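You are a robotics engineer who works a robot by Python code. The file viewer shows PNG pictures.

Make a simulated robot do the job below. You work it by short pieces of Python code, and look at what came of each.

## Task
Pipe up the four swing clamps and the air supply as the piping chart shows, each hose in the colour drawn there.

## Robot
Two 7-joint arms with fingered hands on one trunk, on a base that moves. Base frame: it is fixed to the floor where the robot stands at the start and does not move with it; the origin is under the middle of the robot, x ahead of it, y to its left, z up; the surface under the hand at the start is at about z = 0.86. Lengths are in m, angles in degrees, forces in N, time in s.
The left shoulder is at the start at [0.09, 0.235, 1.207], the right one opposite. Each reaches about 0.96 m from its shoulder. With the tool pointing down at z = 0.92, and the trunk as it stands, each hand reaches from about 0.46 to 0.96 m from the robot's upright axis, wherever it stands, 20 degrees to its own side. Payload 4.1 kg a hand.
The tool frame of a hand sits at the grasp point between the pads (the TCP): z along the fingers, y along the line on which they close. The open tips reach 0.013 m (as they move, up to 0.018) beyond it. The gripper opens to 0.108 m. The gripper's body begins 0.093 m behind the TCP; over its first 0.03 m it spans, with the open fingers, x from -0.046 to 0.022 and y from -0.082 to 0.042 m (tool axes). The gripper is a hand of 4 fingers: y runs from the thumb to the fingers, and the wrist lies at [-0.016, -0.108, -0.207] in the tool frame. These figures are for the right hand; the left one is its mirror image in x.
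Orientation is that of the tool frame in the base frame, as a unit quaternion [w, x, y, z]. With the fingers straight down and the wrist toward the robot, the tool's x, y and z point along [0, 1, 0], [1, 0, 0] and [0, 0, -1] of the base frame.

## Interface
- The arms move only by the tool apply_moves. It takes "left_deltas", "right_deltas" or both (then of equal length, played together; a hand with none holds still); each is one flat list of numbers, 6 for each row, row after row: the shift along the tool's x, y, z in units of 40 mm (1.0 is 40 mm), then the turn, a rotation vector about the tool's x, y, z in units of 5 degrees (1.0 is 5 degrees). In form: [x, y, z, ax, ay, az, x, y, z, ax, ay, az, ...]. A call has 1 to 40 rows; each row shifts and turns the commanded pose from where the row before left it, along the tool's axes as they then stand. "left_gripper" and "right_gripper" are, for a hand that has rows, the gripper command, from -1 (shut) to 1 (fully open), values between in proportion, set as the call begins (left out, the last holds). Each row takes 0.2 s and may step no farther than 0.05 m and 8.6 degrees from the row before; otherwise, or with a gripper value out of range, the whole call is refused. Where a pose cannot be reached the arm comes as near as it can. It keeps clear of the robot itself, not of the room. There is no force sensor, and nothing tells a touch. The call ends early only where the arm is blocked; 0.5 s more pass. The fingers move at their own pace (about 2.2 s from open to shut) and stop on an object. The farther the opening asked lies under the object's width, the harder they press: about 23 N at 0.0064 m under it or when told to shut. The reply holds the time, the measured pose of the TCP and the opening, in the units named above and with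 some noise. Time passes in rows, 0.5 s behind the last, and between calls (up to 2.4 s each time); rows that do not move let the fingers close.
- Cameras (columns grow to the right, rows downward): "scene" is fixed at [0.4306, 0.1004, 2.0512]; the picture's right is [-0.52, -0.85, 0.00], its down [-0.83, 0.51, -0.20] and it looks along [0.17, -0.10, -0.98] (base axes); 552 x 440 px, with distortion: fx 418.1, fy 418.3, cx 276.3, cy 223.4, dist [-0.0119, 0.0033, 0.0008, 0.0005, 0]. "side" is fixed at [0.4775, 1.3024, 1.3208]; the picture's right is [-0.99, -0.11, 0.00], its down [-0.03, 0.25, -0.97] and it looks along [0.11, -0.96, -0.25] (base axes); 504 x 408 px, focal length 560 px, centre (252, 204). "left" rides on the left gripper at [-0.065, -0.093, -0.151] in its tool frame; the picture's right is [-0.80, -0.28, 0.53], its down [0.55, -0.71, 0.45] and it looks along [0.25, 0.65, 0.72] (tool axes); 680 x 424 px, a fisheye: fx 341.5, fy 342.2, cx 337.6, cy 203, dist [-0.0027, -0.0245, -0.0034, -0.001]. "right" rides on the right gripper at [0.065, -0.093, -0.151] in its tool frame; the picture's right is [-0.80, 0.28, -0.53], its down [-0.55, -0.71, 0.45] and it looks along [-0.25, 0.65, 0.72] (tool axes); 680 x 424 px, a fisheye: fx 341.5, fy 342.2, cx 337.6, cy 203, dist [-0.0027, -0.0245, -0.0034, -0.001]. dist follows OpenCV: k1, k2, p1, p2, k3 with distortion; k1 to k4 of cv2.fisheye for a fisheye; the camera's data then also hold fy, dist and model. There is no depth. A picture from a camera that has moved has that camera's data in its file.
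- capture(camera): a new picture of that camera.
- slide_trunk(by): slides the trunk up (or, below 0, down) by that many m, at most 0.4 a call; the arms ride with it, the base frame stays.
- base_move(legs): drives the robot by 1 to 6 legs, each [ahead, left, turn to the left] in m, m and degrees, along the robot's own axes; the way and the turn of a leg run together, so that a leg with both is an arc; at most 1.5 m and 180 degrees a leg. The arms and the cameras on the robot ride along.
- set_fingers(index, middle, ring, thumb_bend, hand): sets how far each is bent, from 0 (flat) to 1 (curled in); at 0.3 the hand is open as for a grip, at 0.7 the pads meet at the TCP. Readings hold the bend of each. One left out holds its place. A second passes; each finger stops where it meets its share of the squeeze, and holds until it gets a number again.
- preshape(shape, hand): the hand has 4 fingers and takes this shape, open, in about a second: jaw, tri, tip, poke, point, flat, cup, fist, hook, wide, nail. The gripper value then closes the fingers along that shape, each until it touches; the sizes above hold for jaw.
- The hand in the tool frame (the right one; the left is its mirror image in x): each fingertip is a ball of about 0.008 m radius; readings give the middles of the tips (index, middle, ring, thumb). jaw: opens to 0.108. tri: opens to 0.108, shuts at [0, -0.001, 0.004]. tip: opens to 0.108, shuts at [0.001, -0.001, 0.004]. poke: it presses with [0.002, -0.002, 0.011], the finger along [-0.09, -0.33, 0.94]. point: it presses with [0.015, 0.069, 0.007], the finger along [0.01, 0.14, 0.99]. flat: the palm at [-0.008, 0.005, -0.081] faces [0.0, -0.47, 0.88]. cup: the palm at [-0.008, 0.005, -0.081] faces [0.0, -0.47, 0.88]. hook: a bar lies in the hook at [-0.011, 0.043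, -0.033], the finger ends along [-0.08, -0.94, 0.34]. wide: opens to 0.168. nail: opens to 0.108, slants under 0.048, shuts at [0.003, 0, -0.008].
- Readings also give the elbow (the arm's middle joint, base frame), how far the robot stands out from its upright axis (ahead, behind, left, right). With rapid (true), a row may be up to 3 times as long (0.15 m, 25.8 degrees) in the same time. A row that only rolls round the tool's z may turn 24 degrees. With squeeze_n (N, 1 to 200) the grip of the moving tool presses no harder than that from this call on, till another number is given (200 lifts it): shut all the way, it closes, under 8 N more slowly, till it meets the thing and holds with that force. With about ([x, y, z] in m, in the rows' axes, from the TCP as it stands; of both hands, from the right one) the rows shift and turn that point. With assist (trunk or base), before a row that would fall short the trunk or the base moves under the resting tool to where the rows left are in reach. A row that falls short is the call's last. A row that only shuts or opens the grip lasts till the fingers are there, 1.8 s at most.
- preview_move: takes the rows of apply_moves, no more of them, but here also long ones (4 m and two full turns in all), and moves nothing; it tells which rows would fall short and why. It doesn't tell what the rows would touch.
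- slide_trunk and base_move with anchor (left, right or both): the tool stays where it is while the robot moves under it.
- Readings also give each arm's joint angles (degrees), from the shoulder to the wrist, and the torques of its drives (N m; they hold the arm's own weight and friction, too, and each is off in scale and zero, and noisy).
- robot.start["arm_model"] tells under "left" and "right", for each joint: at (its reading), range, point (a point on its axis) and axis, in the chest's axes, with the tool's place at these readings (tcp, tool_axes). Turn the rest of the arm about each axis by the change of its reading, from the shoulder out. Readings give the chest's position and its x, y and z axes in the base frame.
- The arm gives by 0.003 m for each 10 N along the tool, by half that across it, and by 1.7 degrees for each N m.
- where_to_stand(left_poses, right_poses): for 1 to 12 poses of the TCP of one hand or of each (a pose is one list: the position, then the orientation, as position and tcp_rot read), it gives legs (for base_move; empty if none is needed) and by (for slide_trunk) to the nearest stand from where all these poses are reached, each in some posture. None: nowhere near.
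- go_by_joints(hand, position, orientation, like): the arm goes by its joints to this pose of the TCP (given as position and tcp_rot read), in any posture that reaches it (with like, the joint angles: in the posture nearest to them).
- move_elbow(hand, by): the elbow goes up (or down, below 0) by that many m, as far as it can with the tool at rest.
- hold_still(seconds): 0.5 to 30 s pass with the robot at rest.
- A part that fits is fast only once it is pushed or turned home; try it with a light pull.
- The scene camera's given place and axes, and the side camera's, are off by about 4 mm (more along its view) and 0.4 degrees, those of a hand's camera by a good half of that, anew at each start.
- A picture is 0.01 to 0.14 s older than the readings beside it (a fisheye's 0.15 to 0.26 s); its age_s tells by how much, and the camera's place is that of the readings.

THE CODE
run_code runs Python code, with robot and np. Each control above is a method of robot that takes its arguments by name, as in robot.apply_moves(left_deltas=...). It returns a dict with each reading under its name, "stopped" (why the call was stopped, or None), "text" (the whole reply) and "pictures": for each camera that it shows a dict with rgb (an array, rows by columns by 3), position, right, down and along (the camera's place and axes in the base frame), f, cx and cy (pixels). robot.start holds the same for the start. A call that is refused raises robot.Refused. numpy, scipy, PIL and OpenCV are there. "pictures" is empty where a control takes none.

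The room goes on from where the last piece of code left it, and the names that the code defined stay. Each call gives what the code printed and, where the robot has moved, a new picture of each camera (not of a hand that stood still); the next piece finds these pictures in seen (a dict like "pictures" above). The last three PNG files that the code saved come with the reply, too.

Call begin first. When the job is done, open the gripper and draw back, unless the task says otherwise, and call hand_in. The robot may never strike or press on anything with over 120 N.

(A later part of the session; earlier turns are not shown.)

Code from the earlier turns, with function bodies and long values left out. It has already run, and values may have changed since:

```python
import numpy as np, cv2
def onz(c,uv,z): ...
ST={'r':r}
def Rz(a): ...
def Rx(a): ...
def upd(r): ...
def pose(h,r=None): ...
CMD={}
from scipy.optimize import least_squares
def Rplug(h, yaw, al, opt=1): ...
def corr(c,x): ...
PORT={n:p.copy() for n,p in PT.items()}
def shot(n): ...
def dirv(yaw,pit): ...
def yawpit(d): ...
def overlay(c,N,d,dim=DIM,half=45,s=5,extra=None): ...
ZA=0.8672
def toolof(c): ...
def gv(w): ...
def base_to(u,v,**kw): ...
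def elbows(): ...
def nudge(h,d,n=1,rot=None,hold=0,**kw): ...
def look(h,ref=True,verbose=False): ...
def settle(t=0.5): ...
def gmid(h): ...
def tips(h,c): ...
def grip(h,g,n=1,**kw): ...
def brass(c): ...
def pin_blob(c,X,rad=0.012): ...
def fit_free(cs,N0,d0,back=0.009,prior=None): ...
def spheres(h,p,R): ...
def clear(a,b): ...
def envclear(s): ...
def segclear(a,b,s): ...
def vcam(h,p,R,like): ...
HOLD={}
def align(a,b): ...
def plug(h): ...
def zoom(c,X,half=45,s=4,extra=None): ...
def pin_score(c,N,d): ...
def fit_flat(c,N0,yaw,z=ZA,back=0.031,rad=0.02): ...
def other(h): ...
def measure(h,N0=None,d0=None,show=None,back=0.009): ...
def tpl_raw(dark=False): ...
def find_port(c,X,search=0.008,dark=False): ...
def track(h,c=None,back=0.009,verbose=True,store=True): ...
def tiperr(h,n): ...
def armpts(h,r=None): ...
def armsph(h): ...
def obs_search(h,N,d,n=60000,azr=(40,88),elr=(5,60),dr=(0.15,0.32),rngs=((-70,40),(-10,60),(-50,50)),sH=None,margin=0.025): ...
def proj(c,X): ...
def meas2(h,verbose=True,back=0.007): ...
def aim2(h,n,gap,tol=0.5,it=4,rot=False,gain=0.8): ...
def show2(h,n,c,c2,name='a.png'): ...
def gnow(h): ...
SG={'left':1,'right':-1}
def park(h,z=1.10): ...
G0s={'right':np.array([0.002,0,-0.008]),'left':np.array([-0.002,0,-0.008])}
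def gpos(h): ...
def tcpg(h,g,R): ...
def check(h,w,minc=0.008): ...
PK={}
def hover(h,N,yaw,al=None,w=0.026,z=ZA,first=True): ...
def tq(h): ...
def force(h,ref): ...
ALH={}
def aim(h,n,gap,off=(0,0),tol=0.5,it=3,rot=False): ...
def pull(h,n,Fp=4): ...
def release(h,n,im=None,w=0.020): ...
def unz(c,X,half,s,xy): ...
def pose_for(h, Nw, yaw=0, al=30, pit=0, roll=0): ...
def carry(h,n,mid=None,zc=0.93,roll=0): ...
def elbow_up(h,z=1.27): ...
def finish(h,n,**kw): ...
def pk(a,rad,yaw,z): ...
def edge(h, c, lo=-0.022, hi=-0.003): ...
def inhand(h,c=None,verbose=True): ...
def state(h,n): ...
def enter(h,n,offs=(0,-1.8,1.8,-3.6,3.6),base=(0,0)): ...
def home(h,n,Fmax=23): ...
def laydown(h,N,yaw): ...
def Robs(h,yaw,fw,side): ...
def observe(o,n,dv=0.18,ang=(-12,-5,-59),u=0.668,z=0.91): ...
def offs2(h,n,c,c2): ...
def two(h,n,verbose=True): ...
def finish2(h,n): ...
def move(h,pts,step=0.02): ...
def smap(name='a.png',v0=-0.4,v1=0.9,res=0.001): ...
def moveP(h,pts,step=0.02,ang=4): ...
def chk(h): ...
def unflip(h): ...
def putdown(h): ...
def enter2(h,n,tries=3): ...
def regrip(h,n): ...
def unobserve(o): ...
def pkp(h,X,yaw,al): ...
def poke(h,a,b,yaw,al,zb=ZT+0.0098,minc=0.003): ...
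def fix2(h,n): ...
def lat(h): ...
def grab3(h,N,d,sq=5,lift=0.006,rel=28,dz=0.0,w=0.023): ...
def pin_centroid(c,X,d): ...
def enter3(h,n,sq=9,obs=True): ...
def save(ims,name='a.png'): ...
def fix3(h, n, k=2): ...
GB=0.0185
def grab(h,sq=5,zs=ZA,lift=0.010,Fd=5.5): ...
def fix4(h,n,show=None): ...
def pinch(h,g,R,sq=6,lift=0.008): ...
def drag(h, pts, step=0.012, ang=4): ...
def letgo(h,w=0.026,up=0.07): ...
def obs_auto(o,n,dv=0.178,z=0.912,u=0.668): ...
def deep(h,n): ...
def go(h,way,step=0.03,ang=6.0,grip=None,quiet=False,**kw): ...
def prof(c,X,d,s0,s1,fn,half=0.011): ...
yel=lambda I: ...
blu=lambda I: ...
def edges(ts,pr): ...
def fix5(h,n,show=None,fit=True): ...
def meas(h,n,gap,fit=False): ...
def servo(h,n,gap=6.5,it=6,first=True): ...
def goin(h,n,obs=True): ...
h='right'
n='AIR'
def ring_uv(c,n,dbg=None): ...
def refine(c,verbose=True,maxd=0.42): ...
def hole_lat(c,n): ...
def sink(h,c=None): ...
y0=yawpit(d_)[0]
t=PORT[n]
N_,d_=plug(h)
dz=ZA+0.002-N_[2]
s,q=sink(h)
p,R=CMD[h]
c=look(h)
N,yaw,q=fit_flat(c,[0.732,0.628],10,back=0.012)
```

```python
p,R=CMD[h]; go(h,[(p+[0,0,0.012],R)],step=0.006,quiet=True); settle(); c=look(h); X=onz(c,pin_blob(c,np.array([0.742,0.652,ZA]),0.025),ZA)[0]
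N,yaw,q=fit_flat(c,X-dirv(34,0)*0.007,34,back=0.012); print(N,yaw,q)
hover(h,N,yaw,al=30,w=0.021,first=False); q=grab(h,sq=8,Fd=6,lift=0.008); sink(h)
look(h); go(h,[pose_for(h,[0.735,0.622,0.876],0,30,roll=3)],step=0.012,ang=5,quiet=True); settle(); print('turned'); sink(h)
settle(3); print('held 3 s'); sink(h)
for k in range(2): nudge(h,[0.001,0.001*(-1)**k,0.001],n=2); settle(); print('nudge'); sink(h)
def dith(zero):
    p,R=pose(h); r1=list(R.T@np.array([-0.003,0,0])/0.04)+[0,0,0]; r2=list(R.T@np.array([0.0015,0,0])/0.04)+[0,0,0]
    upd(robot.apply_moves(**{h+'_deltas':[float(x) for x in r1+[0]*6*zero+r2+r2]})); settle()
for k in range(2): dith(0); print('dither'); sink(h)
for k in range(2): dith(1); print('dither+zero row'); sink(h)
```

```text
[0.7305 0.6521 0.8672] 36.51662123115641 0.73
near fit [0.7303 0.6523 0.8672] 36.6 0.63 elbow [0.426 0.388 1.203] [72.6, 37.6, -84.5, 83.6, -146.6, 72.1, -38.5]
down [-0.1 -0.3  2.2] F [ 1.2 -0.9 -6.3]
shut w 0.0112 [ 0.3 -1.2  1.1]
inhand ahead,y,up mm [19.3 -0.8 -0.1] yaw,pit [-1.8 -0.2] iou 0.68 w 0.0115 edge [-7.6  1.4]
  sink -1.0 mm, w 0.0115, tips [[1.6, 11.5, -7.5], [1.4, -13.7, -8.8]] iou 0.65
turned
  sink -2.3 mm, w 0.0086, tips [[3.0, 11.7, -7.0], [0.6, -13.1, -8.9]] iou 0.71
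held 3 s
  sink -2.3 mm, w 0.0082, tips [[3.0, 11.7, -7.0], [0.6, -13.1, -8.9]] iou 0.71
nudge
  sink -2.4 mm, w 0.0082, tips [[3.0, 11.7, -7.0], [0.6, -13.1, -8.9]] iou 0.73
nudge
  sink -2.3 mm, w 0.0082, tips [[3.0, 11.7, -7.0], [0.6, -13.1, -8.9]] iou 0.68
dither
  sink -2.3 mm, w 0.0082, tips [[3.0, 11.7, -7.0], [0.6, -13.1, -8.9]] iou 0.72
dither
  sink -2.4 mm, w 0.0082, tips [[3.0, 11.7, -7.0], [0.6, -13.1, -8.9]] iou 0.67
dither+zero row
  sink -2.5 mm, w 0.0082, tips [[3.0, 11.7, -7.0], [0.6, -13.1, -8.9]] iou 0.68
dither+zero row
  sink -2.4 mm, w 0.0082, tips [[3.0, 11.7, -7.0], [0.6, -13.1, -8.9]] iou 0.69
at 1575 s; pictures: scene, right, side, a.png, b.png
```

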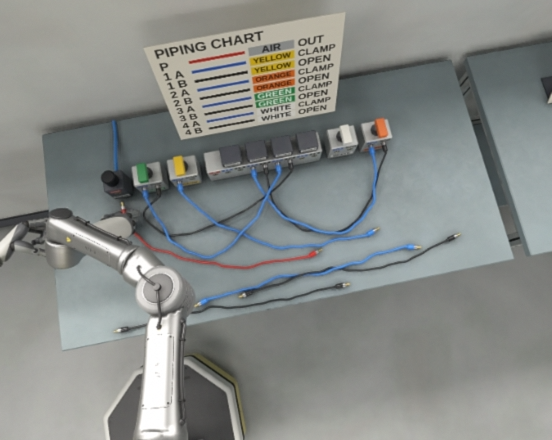

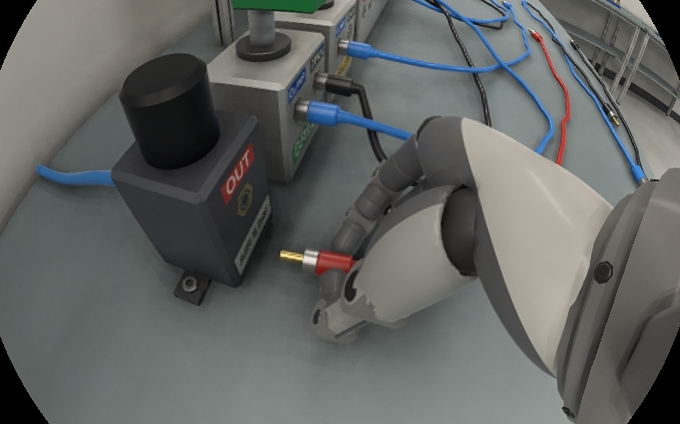

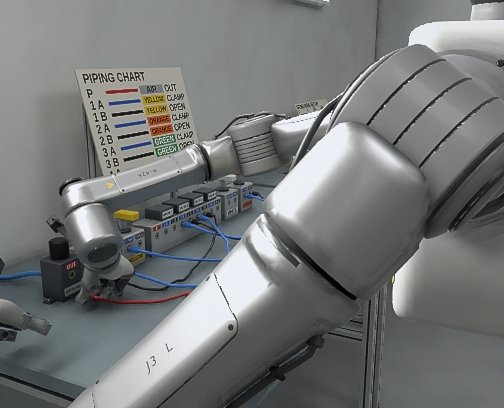

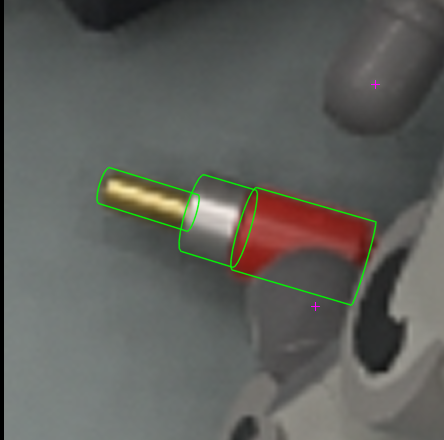

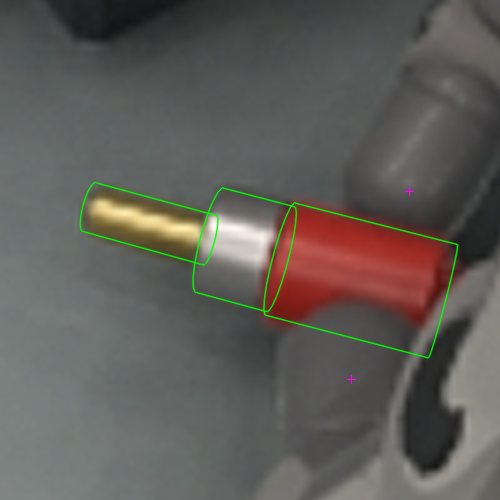

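```python
def servo(h,n,gap=6.0,it=4,first=True,tol=0.45):
    for i in range(it):
        c,c2,e,L_=meas(h,n,gap,fit=(i==0 and first)); s,q=sink(h,c)
        if s<-6.8 or q<0.3: show2(h,n,c,c2,'e.png'); print('LOW IN PINCH'); return 9
        if np.abs(L_).max()<tol and np.abs(e[1:]).max()<0.8 and abs(e[0])<2.5: break
        if np.abs(e[1:]).max()>7: raise Exception('big offset')
        if i<it-1:
            d=-e/1000*(1.0 if np.abs(e[1:]).max()>1.6 else 0.75); d[0]=max(d[0],0) if e[0]<1.5 else d[0]; nudge(h,d,n=3); settle()
    show2(h,n,c,c2,'e.png'); return np.abs(e[1:]).max()
c=look(h); inhand(h,c); t=PORT[n]
go(h,[pose_for(h,t+[-0.029,0.001,-0.004],0,30,roll=3),pose_for(h,t+[-0.024,0,0],0,30,roll=3)],step=0.008,quiet=True); settle(); c=look(h); inhand(h,c)
e=servo(h,n,gap=7.0,it=3); print(e)
if e<1.0: ok=goin(h,n); print(ok)
```

```text
inhand ahead,y,up mm [19.5 -1.3 -0.2] yaw,pit [-6.3 -0.5] iou 0.69 w 0.0082 edge [-7.4  1.4]
inhand ahead,y,up mm [19.4 -1.7 -0.3] yaw,pit [-4.4 -0.4] iou 0.8 w 0.0081 edge [-8.2  1.5]
 fix5 tip [-11.2   1.2   2. ] dir [0.1 4.5] prof [ 0.1 -0. ] 6.4/0.55 9.2/0.39 w 0.0081
   hole [(0.0, 1.0), (-0.06, 0.36)] e [-4.2  1.2  2.1] lat [-0.08  1.37]
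  sink -4.4 mm, w 0.0081, tips [[3.0, 11.7, -7.0], [0.6, -13.1, -8.9]] iou 0.79
 fix5 tip [-5.6 -1.8 -4.7] dir [0.1 4.5] prof [-0.5 -4.6] 6.1/0.53 8.9/0.40 w 0.0063
   hole [(0.0, 1.0), (-0.34, 0.39)] e [ 1.4 -1.6 -4.2] lat [-0.57 -3.07]
  sink -10.4 mm, w 0.0063, tips [[2.9, 11.2, -7.1], [1.3, -11.6, -9.9]] iou 0.67
LOW IN PINCH
9
at 1580 s; pictures: scene, right, side, e.png
```

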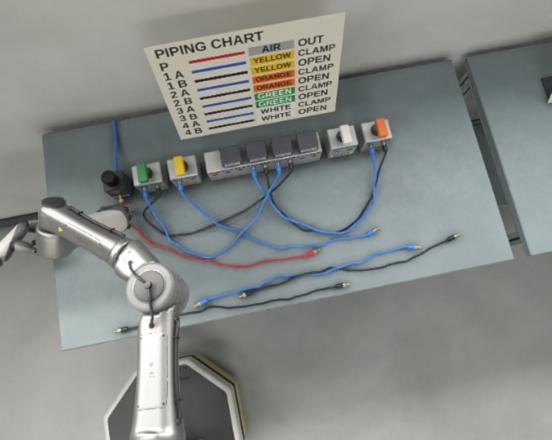

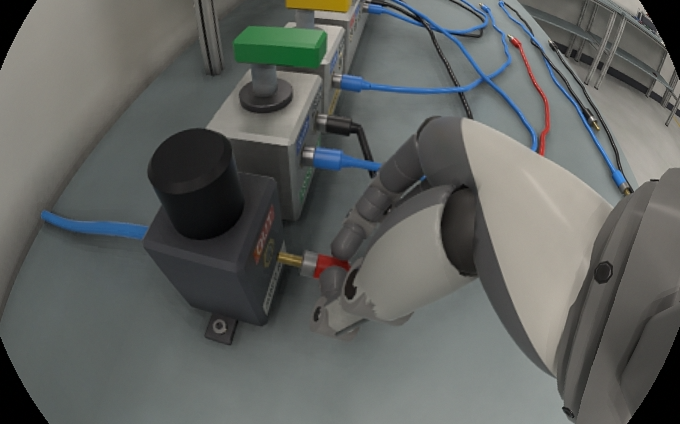

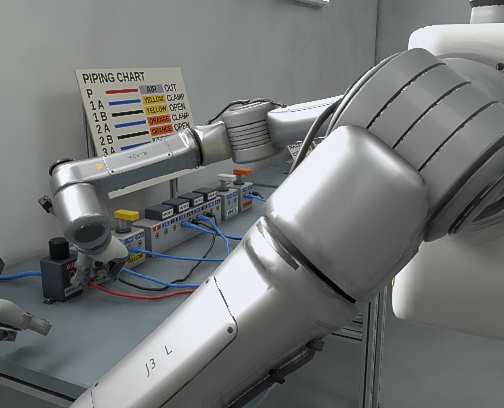

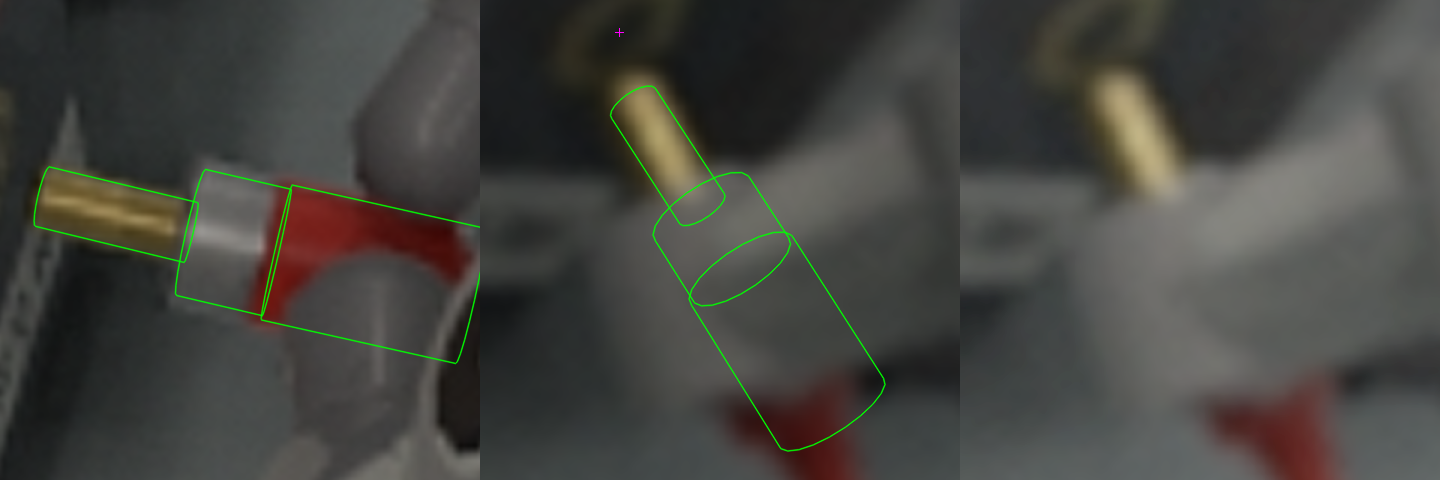

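```python
look(h); p,R=CMD[h]; N_,d_=plug(h); dz=ZA+0.002-N_[2]; ref=tq(h)
go(h,[(p+[-0.006,0.002,-0.010],R),(p+[-0.022,0.004,dz+0.001],R)],step=0.008,quiet=True); settle(); s,q=sink(h); print(gpos(h),plug(h)[0])
c2=look('left'); im=zoom(c2,gpos(h),90,3)
grip(h,gv(0.021),2); settle(); look(h); p,R=CMD[h]; go(h,[(p+[0,0,0.022],R)],step=0.006,quiet=True); settle(); c=look(h)
X=onz(c,pin_blob(c,np.array([0.735,0.645,ZA]),0.03),ZA)[0]; N,yaw,q=fit_flat(c,X-dirv(30,0)*0.007,30,back=0.012); print(N,yaw,q); save([im,overlay(c,N,dirv(yaw,0),half=55,s=4,extra=tips(h,c))]); smap('b.png',v0=0.0,v1=0.85,res=0.0008)
```

```text
sink -7.6 mm, w 0.0058, tips [[2.9, 11.2, -7.1], [1.8, -11.9, -8.5]] iou 0.69
[0.712  0.6196 0.8752] [0.7314 0.6223 0.8721]
[0.73   0.6423 0.8672] 29.87930539259072 0.69
at 1586 s; pictures: scene, right, side, a.png, b.png
```

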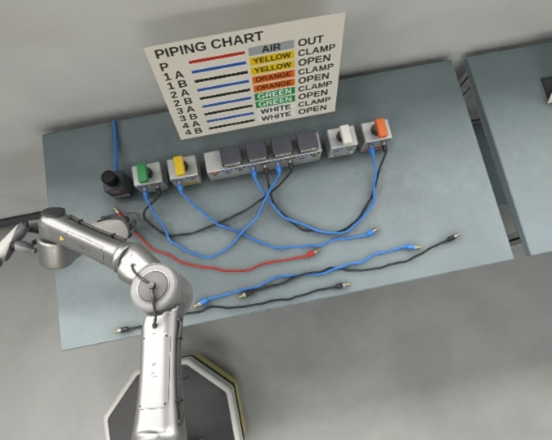

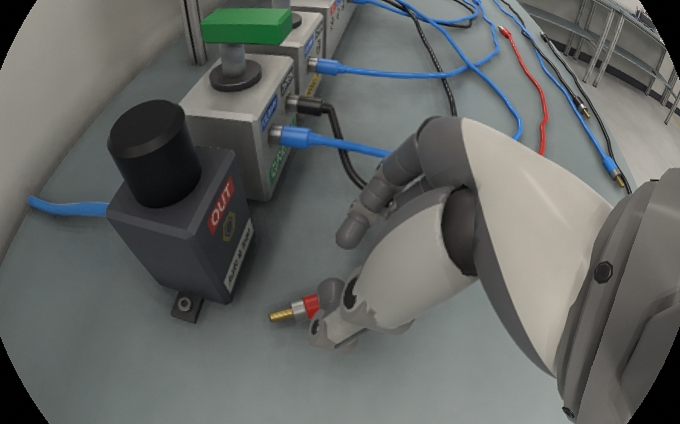

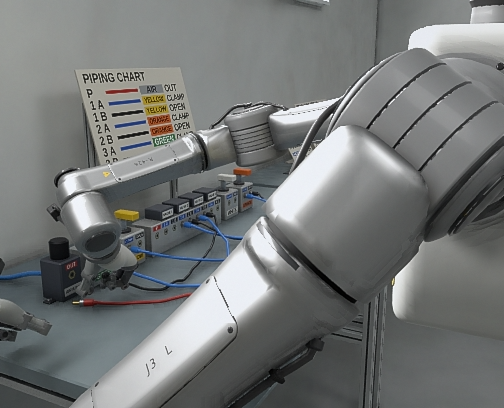

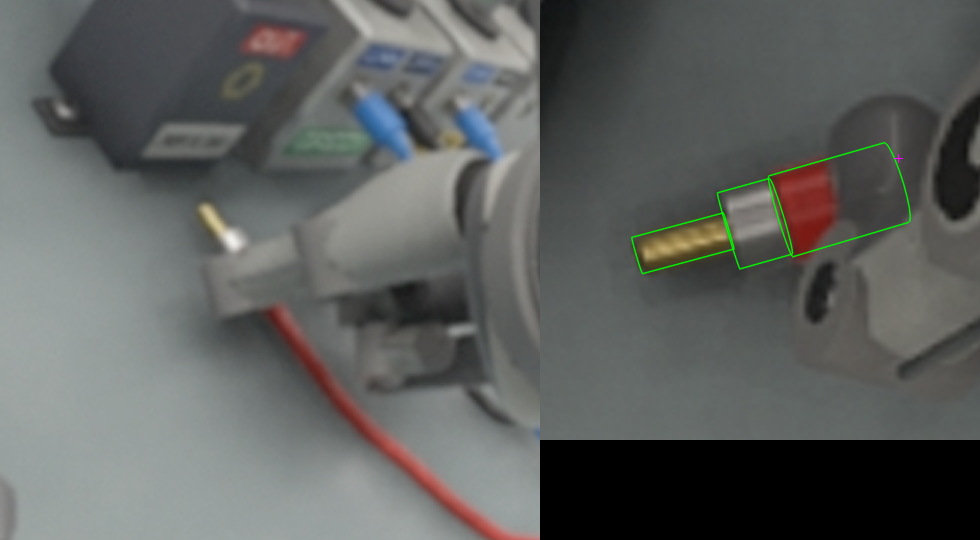

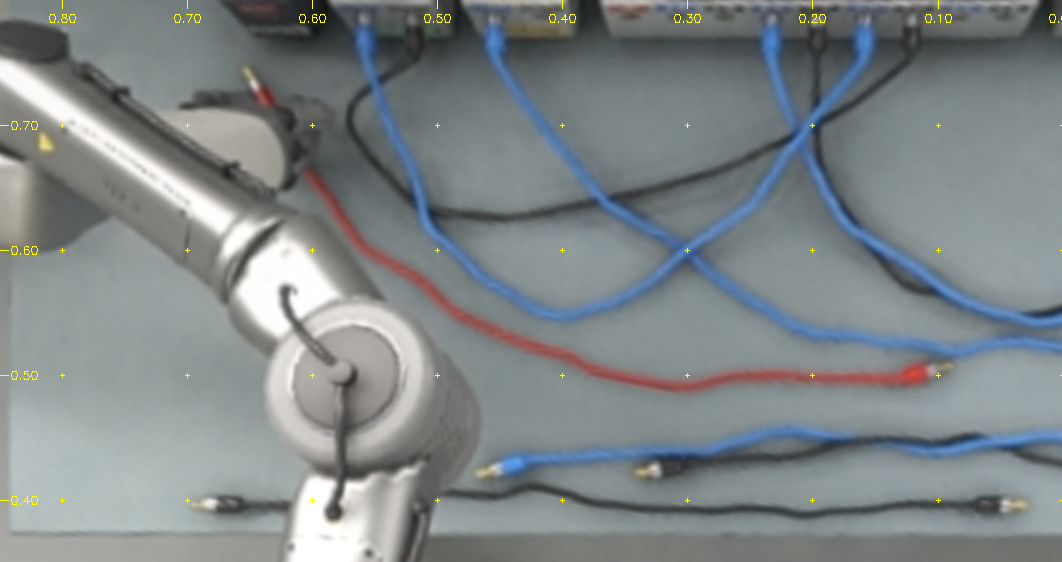

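```python
hover(h,N,yaw,al=30,w=0.021,first=False); q=grab(h,sq=14,Fd=7.5,lift=0.008); s,q=sink(h)
if s>-4.5:
    look(h); go(h,[pose_for(h,[0.737,0.630,0.895],20,30),pose_for(h,t+[-0.026,0,0],0,30,roll=3)],step=0.012,ang=5,quiet=True); settle(); print('at port'); s,q=sink(h)
    if s>-5: settle(1.0); s,q=sink(h)
    c=look(h); inhand(h,c); c,c2,e,L_=meas(h,n,7,fit=True); show2(h,n,c,c2,'e.png')
```

```text
near fit [0.7302 0.6422 0.8672] 29.6 0.65 elbow [0.429 0.403 1.208] [74.4, 35.9, -87.3, 81.9, -145.0, 75.8, -32.0]
down [-0.   0.6  1.9] F [-0.3 -0.9 -9.1]
shut w 0.0108 [-1.1  0.5  0.8]
inhand ahead,y,up mm [19.9 -0.5 -0.1] yaw,pit [-1.2 -0.1] iou 0.68 w 0.0106 edge [-7.6  1.4]
  sink -2.6 mm, w 0.0106, tips [[3.2, 12.2, -7.7], [1.4, -12.6, -9.2]] iou 0.65
at port
  sink -2.2 mm, w 0.0096, tips [[3.2, 12.2, -7.7], [0.8, -12.9, -9.4]] iou 0.75
  sink -2.2 mm, w 0.0095, tips [[3.2, 12.2, -7.7], [0.8, -12.9, -9.4]] iou 0.79
inhand ahead,y,up mm [19.9 -0.5 -0.1] yaw,pit [-2.9 -0.2] iou 0.72 w 0.0095 edge [-7.6  1.6]
 fix5 tip [-11.9   0.9  -0.6] dir [ 0.7 -2.9] prof [-0.6 -1.2] 6.5/0.50 9.2/0.33 w 0.0095
   hole [(0.0, 1.0), (-0.14, 0.36)] e [-4.9  1.  -0.4] lat [-1.08 -0.81]
at 1600 s; pictures: scene, right, side, a.png, b.png, e.png
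```

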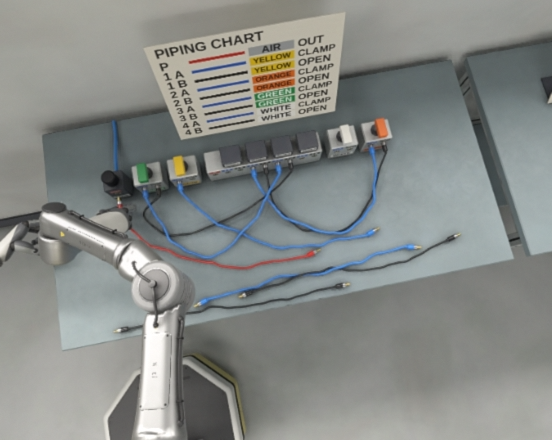

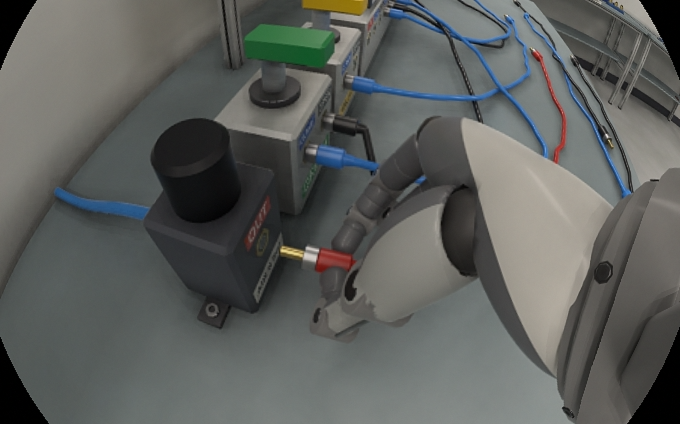

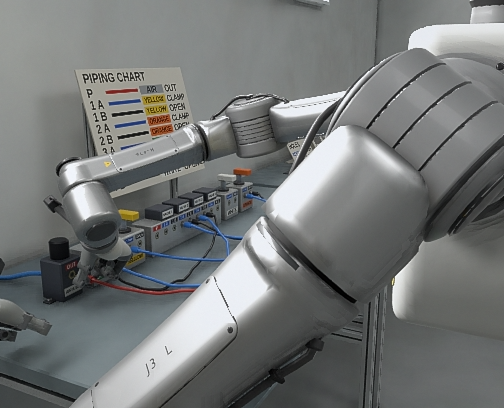

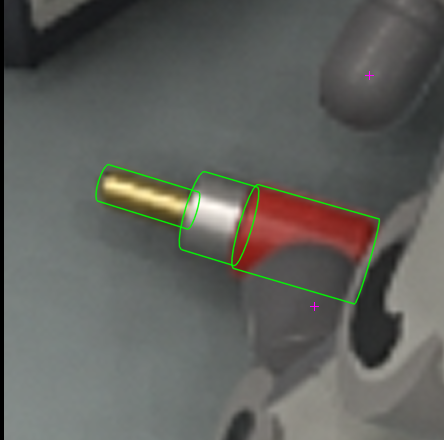

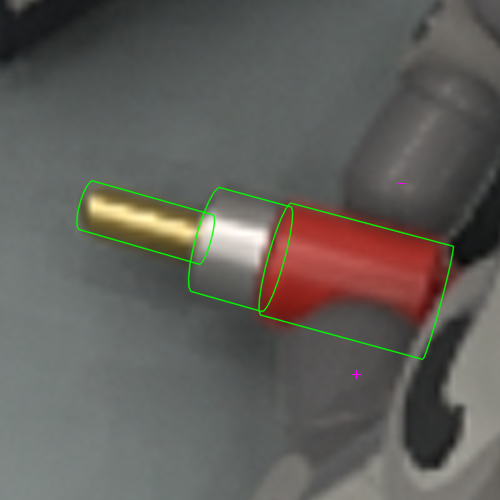

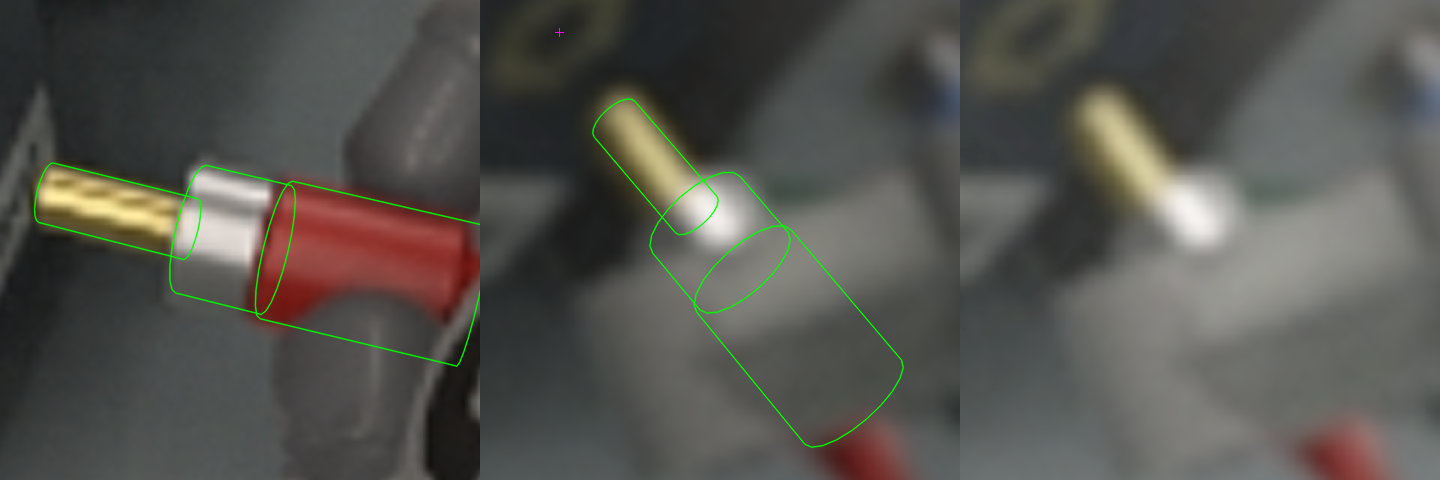

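```python
e=servo(h,n,gap=8.5,it=4,first=False); print(e)
if e<1.0: ok=goin(h,n); print(ok)
```

```text
fix5 tip [-11.9   0.9  -0.5] dir [ 0.7 -2.9] prof [0.  0.1] 6.6/0.50 9.3/0.33 w 0.0095
   hole [(0.0, 1.0), (-0.09, 0.37)] e [-3.4  1.  -0.4] lat [-1.05 -0.79]
  sink -2.2 mm, w 0.0095, tips [[3.2, 12.2, -7.7], [0.8, -12.9, -9.4]] iou 0.75
 fix5 tip [-9.7 -0.1  0.6] dir [ 0.7 -2.9] prof [-0.4 -0.7] 6.6/0.50 9.2/0.33 w 0.0098
   hole [(0.0, 1.0), (0.18, 0.38)] e [-1.2 -0.2  0.3] lat [0.32 0.36]
  sink -3.5 mm, w 0.0098, tips [[3.2, 12.2, -7.7], [2.1, -11.7, -9.1]] iou 0.78
0.3052762951545793
  in [0.7 0.4 1.7] F [0.3 0.1 0. ] slip 0.2 depth 0.5 w 0.0097
  in [1.  0.4 1.5] F [1.3 0.8 0.4] slip 0.2 depth 0.8 w 0.0084
  in [3.1 0.2 0.4] F [2.6 0.3 0.7] slip 0.8 depth 2.3 w 0.0087
  in [5.2 0.2 0.1] F [ 5.   0.4 -0.2] slip 1.2 depth 4.0 w 0.0091
True
at 1608 s; pictures: scene, right, side, e.png, c.png
```

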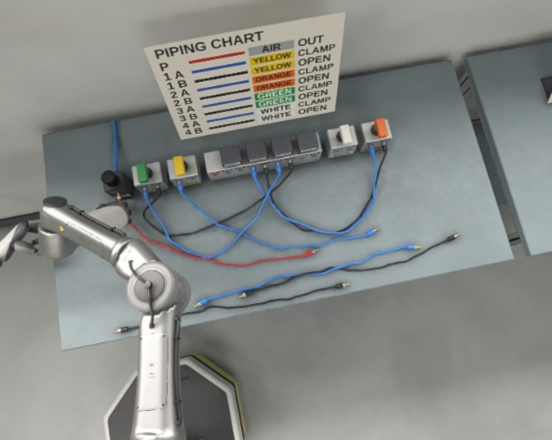

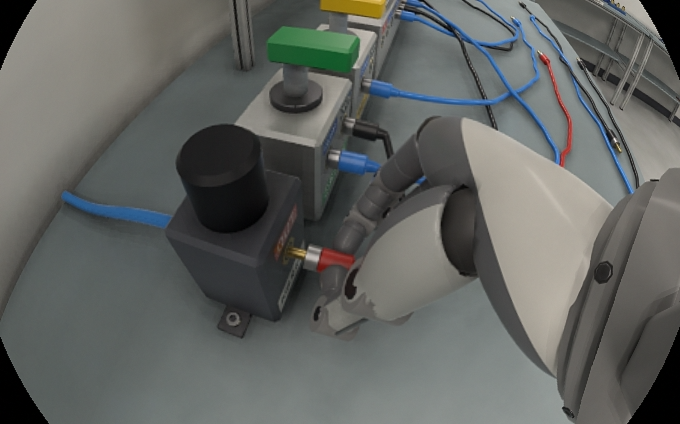

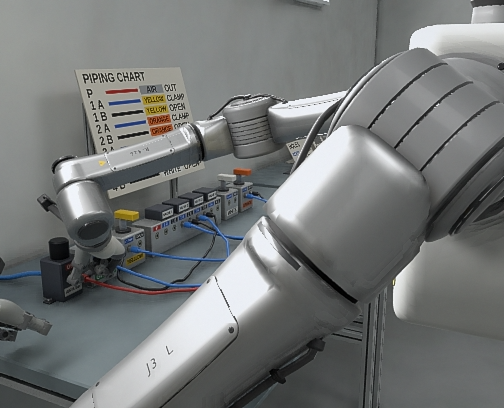

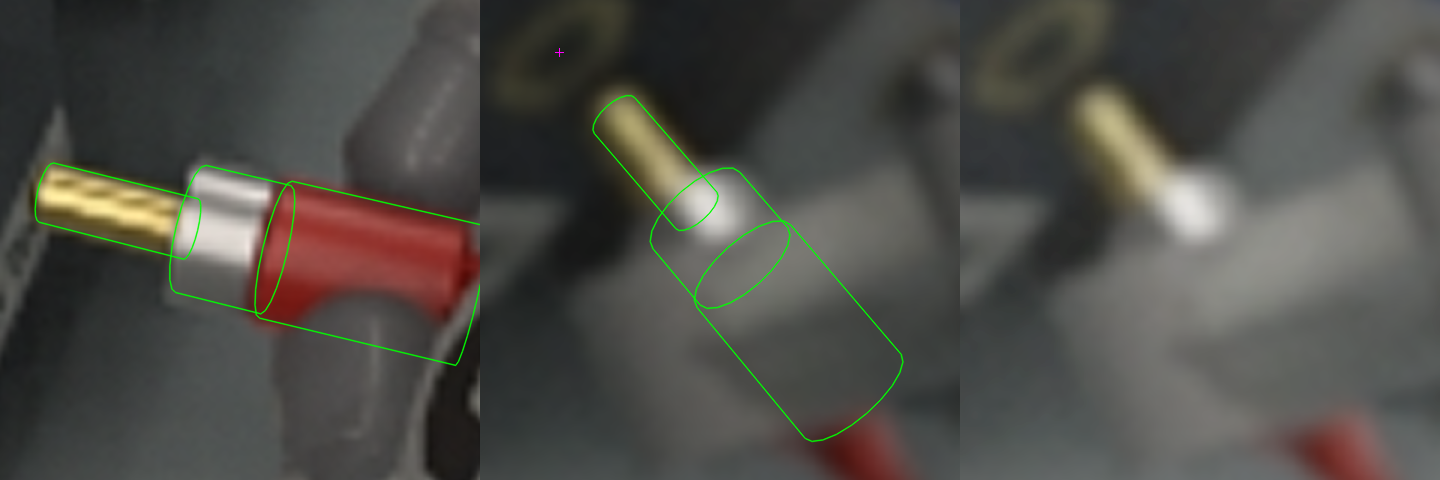

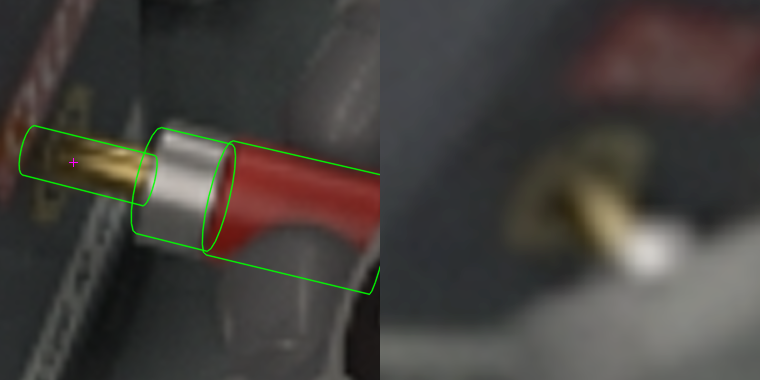

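```python
c=look(h); raw=shot(h); uv=proj(c,PORT[n])[0]+[-2.0,-1.0]
f=lambda x:np.r_[(proj(corr(raw,x),PORT[n])[0]-uv)/0.03,x[:3]/0.0012,x[3:]/0.0005]
FROZ={'right':least_squares(f,np.zeros(6),x_scale=0.001).x}; print((FROZ['right']*1000).round(1))
_refine2=refine
def refine(c,verbose=True,maxd=0.42):
    if c['name'] in FROZ: c2=corr(c,FROZ[c['name']]); c2['ports']=['frozen']; return c2
    return _refine2(c,verbose,maxd)
c=look(h); print(tiperr(h,n).round(1))
def deep(h,n):
    ims=[]
    for k in range(4):
        nudge(h,[0.0018,0,0],n=2,squeeze_n=14); settle(); c,F,e,sl,dep,g=state(h,n); print('  in',e.round(1),'F',F.round(1),'slip',round(sl,1),'depth',round(dep,1),'w',ST['r'][h+'_grip_width'])
        if F[0]>11 or sl>2.8 or dep>6.3: break
    if dep<5.0: save([overlay(c,*plug(h),half=38,s=5,extra=[PORT[n]])],'e.png'); print('shallow'); return False
    if not regrip(h,n): return False
    return finish2(h,n)
ok=deep(h,n); print(ok); FROZ={}
```

```text
[ 3.3 -0.7  0.6  0.   0.1 -0. ]
[ 2.7  0.2 -0.6]
  in [ 3.5 -1.  -0.1] F [6.  0.3 0.4] slip 1.4 depth 2.1 w 0.0099
  in [ 6.8 -1.4  1.7] F [ 6.1 -0.3 -0.1] slip 1.4 depth 5.4 w 0.01
  in [ 6.9 -0.   1.6] F [10.1  0.2 -0.8] slip 1.8 depth 5.1 w 0.0105
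  in [ 7.2 -0.   2. ] F [10.2 -0.   0. ] slip 2.0 depth 5.2 w 0.0105
  half [ 7.2 -0.   2. ] F [10.2 -0.   0. ] slip 2.0 depth 5.2 w 0.0105
regrip g [-19.2  -0.2  -2.2] depth 6.3 F [0.7 2.5 1.9] w 0.0087
 push 0 [ 7.5 -0.4  1.3] F [6.9 2.3 2.7] slip 0.4 depth 7.1 1.35 w 0.009
 push 1 [8.7 0.2 0.9] F [10.3  2.7  2.2] slip 0.8 depth 7.9 1.38 w 0.0095
 push 2 [12.9 -0.   0.4] F [8.9 2.9 2.4] slip 1.0 depth 11.9 1.37 w 0.0098
 push 3 [14.7 -0.4  0.3] F [9.5 3.1 1.6] slip 1.0 depth 13.7 1.37 w 0.0098
 push 4 [13.9  1.3 -0.2] F [14.9  2.6  2.4] slip 1.4 depth 12.5 1.25 w 0.0098
 push 5 [15.6 -0.1 -0.1] F [17.8  2.9  1.8] slip 1.6 depth 14.0 1.26 w 0.0108
 pull [14.1 -0.2 -1. ] F [-5.8  0.9  1.5]
DONE AIR
True
at 1641 s; pictures: scene, right, side, c.png, a.png, b.png
```

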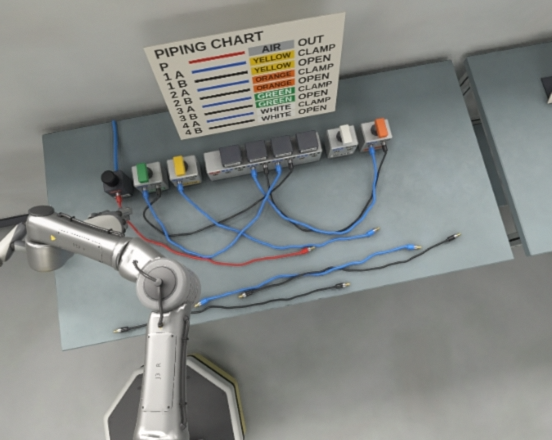

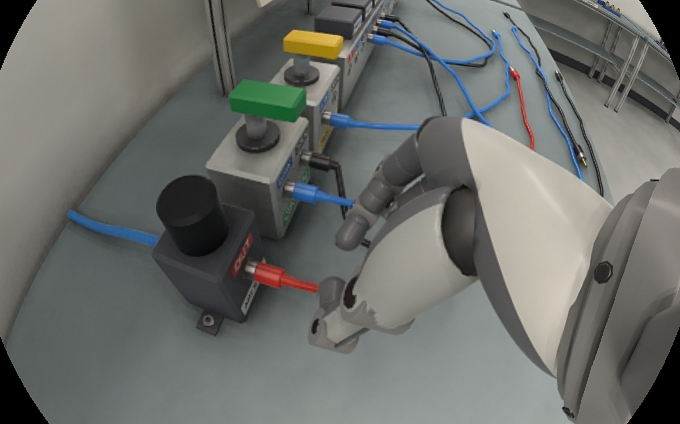

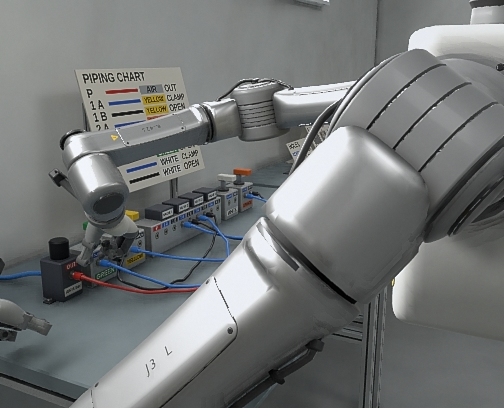

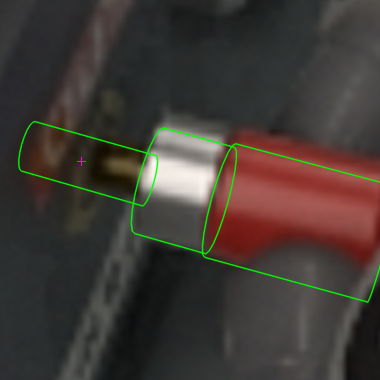

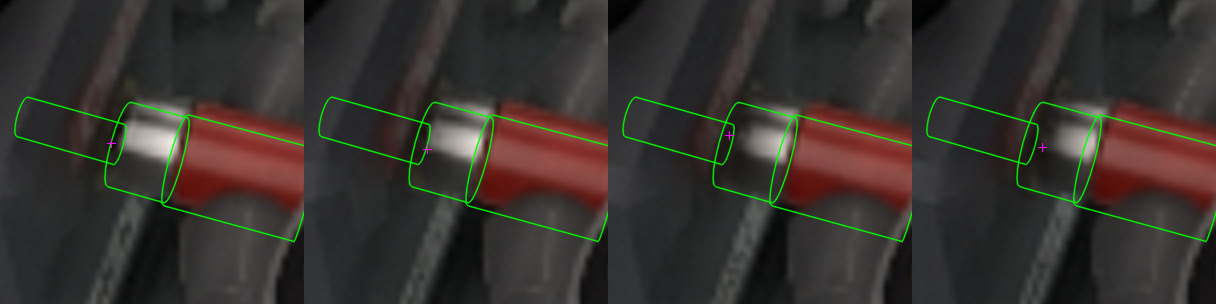

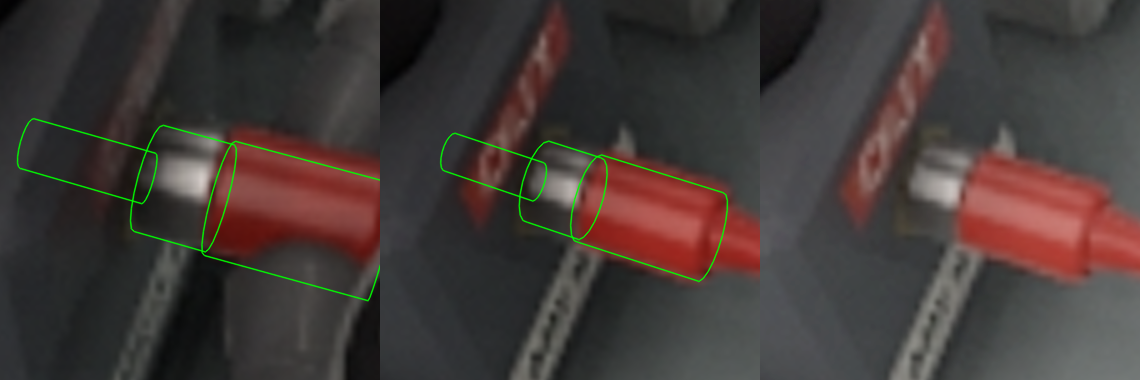

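```python
unobserve('left'); park('right'); unflip('left'); unflip('right'); elbow_up('left',1.33); base_to(-0.17,0.66); print(elbows())
h='right'; hover(h,[0.393,0.682],90,al=30,w=0.021)
```

```text
parked left [0.539 1.055 1.102] [0.233 1.329 1.244] [47.3, 75.5, -27.9, 117.1, -114.7, 81.8, -133.0]
parked right [0.538 0.455 1.1  ] [0.222 0.185 1.384] [90.0, 88.7, -85.9, 118.7, -107.8, 57.9, -121.5]
elbow [0.224 1.334 1.328] [66.1, 84.7, -55.9, 117.3, -110.1, 67.7, -126.6]
base [-0.167  0.656  0.5  ]
{'left': array([0.079, 1.239, 1.326]), 'right': array([0.083, 0.088, 1.39 ])}
far fit [0.3959 0.6801 0.8672] 89.6 0.67
near fit [0.394  0.6802 0.8672] 90.1 0.7 elbow [0.239 0.234 1.166] [61.8, 44.5, -79.1, 109.3, -153.0, 50.7, -71.3]
at 1658 s; pictures: scene, right, left, side, a.png
```

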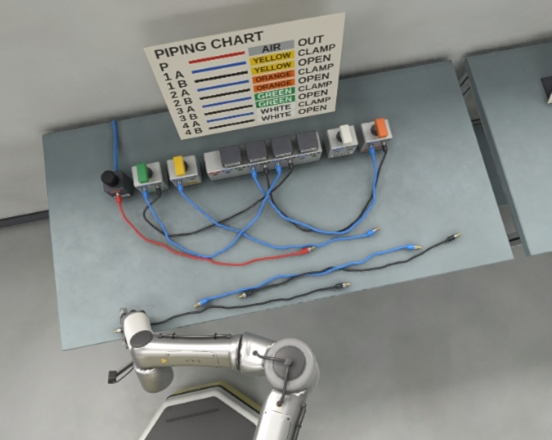

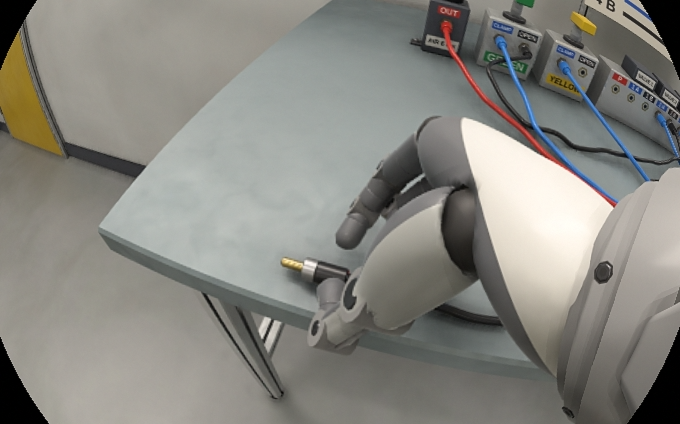

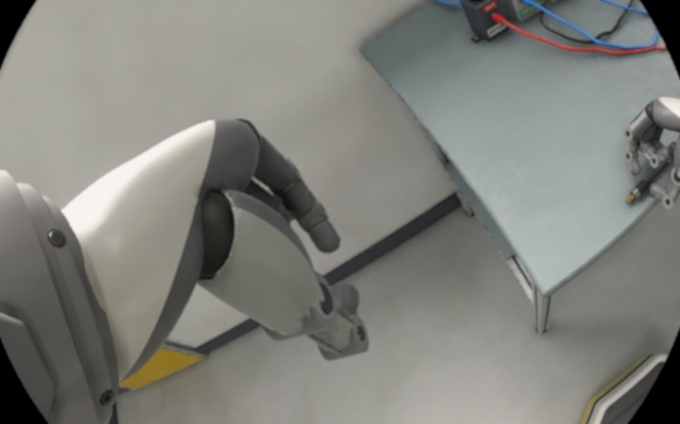

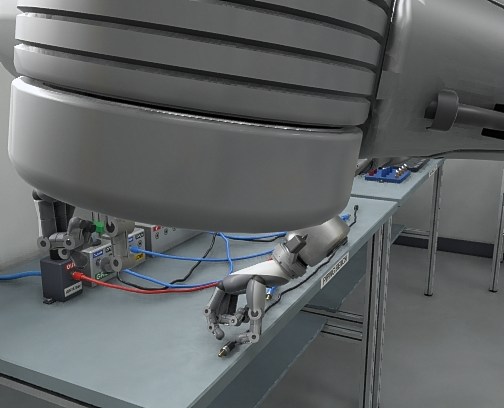

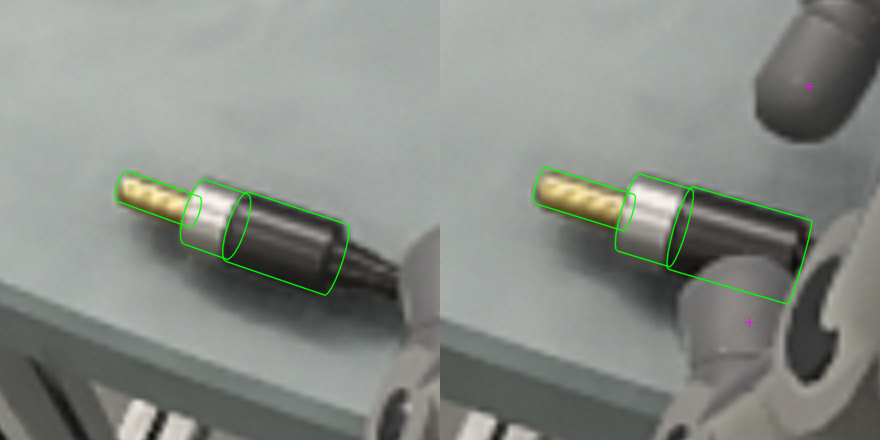

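```python
def grab(h,sq=14,zs=ZA,lift=0.010,Fd=7.0,roll=0):
    N,yaw,al=PK[h][:3]; R=Rz(yaw)@Rx(-SG[h]*roll)@Rplug(h,0,al); g=N-dirv(yaw,0)*GB; ALH[h]=al
    look(h); go(h,[(tcpg(h,[g[0],g[1],zs+0.007],R),R)],step=0.006,quiet=True); settle(); look(h); ref=tq(h)
    go(h,[(tcpg(h,[g[0],g[1],zs],R),R)],step=0.005,quiet=True); settle(); look(h); F=force(h,ref)
    for k in range(3):
        if F[2]<-Fd or np.abs(F[:2]).max()>7: break
        nudge(h,[0,0,-0.001]); settle(); look(h); F=force(h,ref)
    print('down',((gpos(h)-g)*1000).round(1),'F',F.round(1))
    r=grip(h,-1,3,squeeze_n=sq); settle(); look(h); print('shut w',r[h+'_grip_width'],((gpos(h)-g)*1000).round(1))
    p,R=CMD[h]; go(h,[(p+[0,0,0.002],R),(p+[0,0,lift],R)],step=0.004,quiet=True); settle()
    sx=-SG[h]; a=np.radians(al); f=np.array([sx*np.cos(a),0,np.sin(a)]); HOLD[h]=(G0s[h]+f*GB+[0,-0.0005,0.001],f)
    c,q=inhand(h); save([overlay(c,*plug(h),half=50,s=5,extra=tips(h,c))],'b.png')
    if q>0: sink(h,c)
    return q
q=grab(h,sq=14,roll=-4,Fd=6)
if q>0.45:
    move(h,[[0.42,0.685,0.888,88],[0.52,0.67,0.89,72]]); sink(h)
```

```text
down [ 0.9 -0.6  3.5] F [ 1.1 -0.7 -7. ]
shut w 0.011 [1.  0.2 1.9]
inhand ahead,y,up mm [19.9 -2.6 -0.4] yaw,pit [-1.9 -0.2] iou 0.8 w 0.0091 edge [-7.6  0.9]
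  sink -5.9 mm, w 0.0091, tips [[2.6, 10.8, -7.2], [0.9, -12.6, -9.8]] iou 0.78
at [0.519 0.67  0.889] w 0.009 [0.266 0.283 1.167] [64.8, 37.5, -74.8, 91.4, -150.9, 56.9, -65.4]
  sink -1.6 mm, w 0.0090, tips [[2.6, 10.8, -7.2], [1.1, -15.0, -9.4]] iou 0.71
at 1669 s; pictures: scene, right, side, b.png
```

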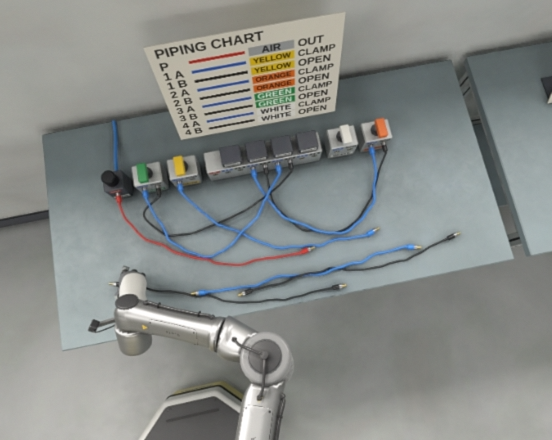

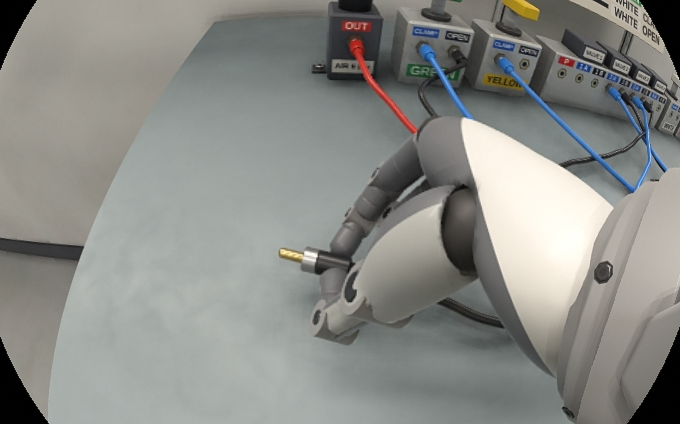

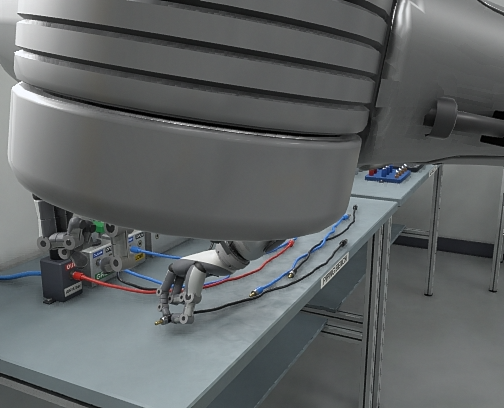

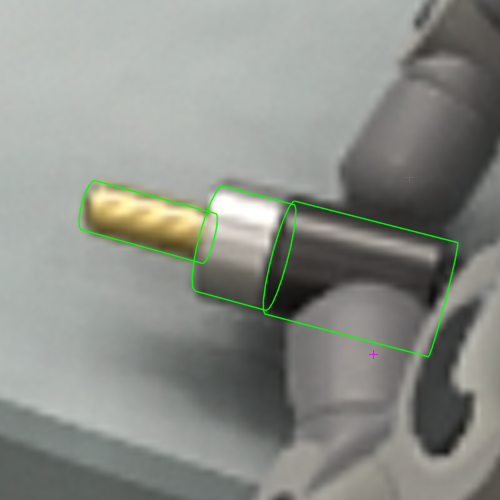

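```python
move(h,[[0.555,0.655,0.882,58]]); letgo(h,w=0.022,up=0.09); base_to(-0.02,0.57); c=look(h); smap('b.png',v0=-0.1,v1=0.85,res=0.0008)
print(gpos(h),elbows())
```

```text
at [0.555 0.654 0.883] w 0.0091 [0.27  0.304 1.153] [64.6, 33.4, -72.7, 85.9, -153.4, 66.3, -57.8]
base [-0.024  0.567  0.4  ]
[0.6961 0.5475 0.9582] {'left': array([0.227, 1.149, 1.328]), 'right': array([0.422, 0.206, 1.195])}
at 1680 s; pictures: scene, right, left, side, b.png
```

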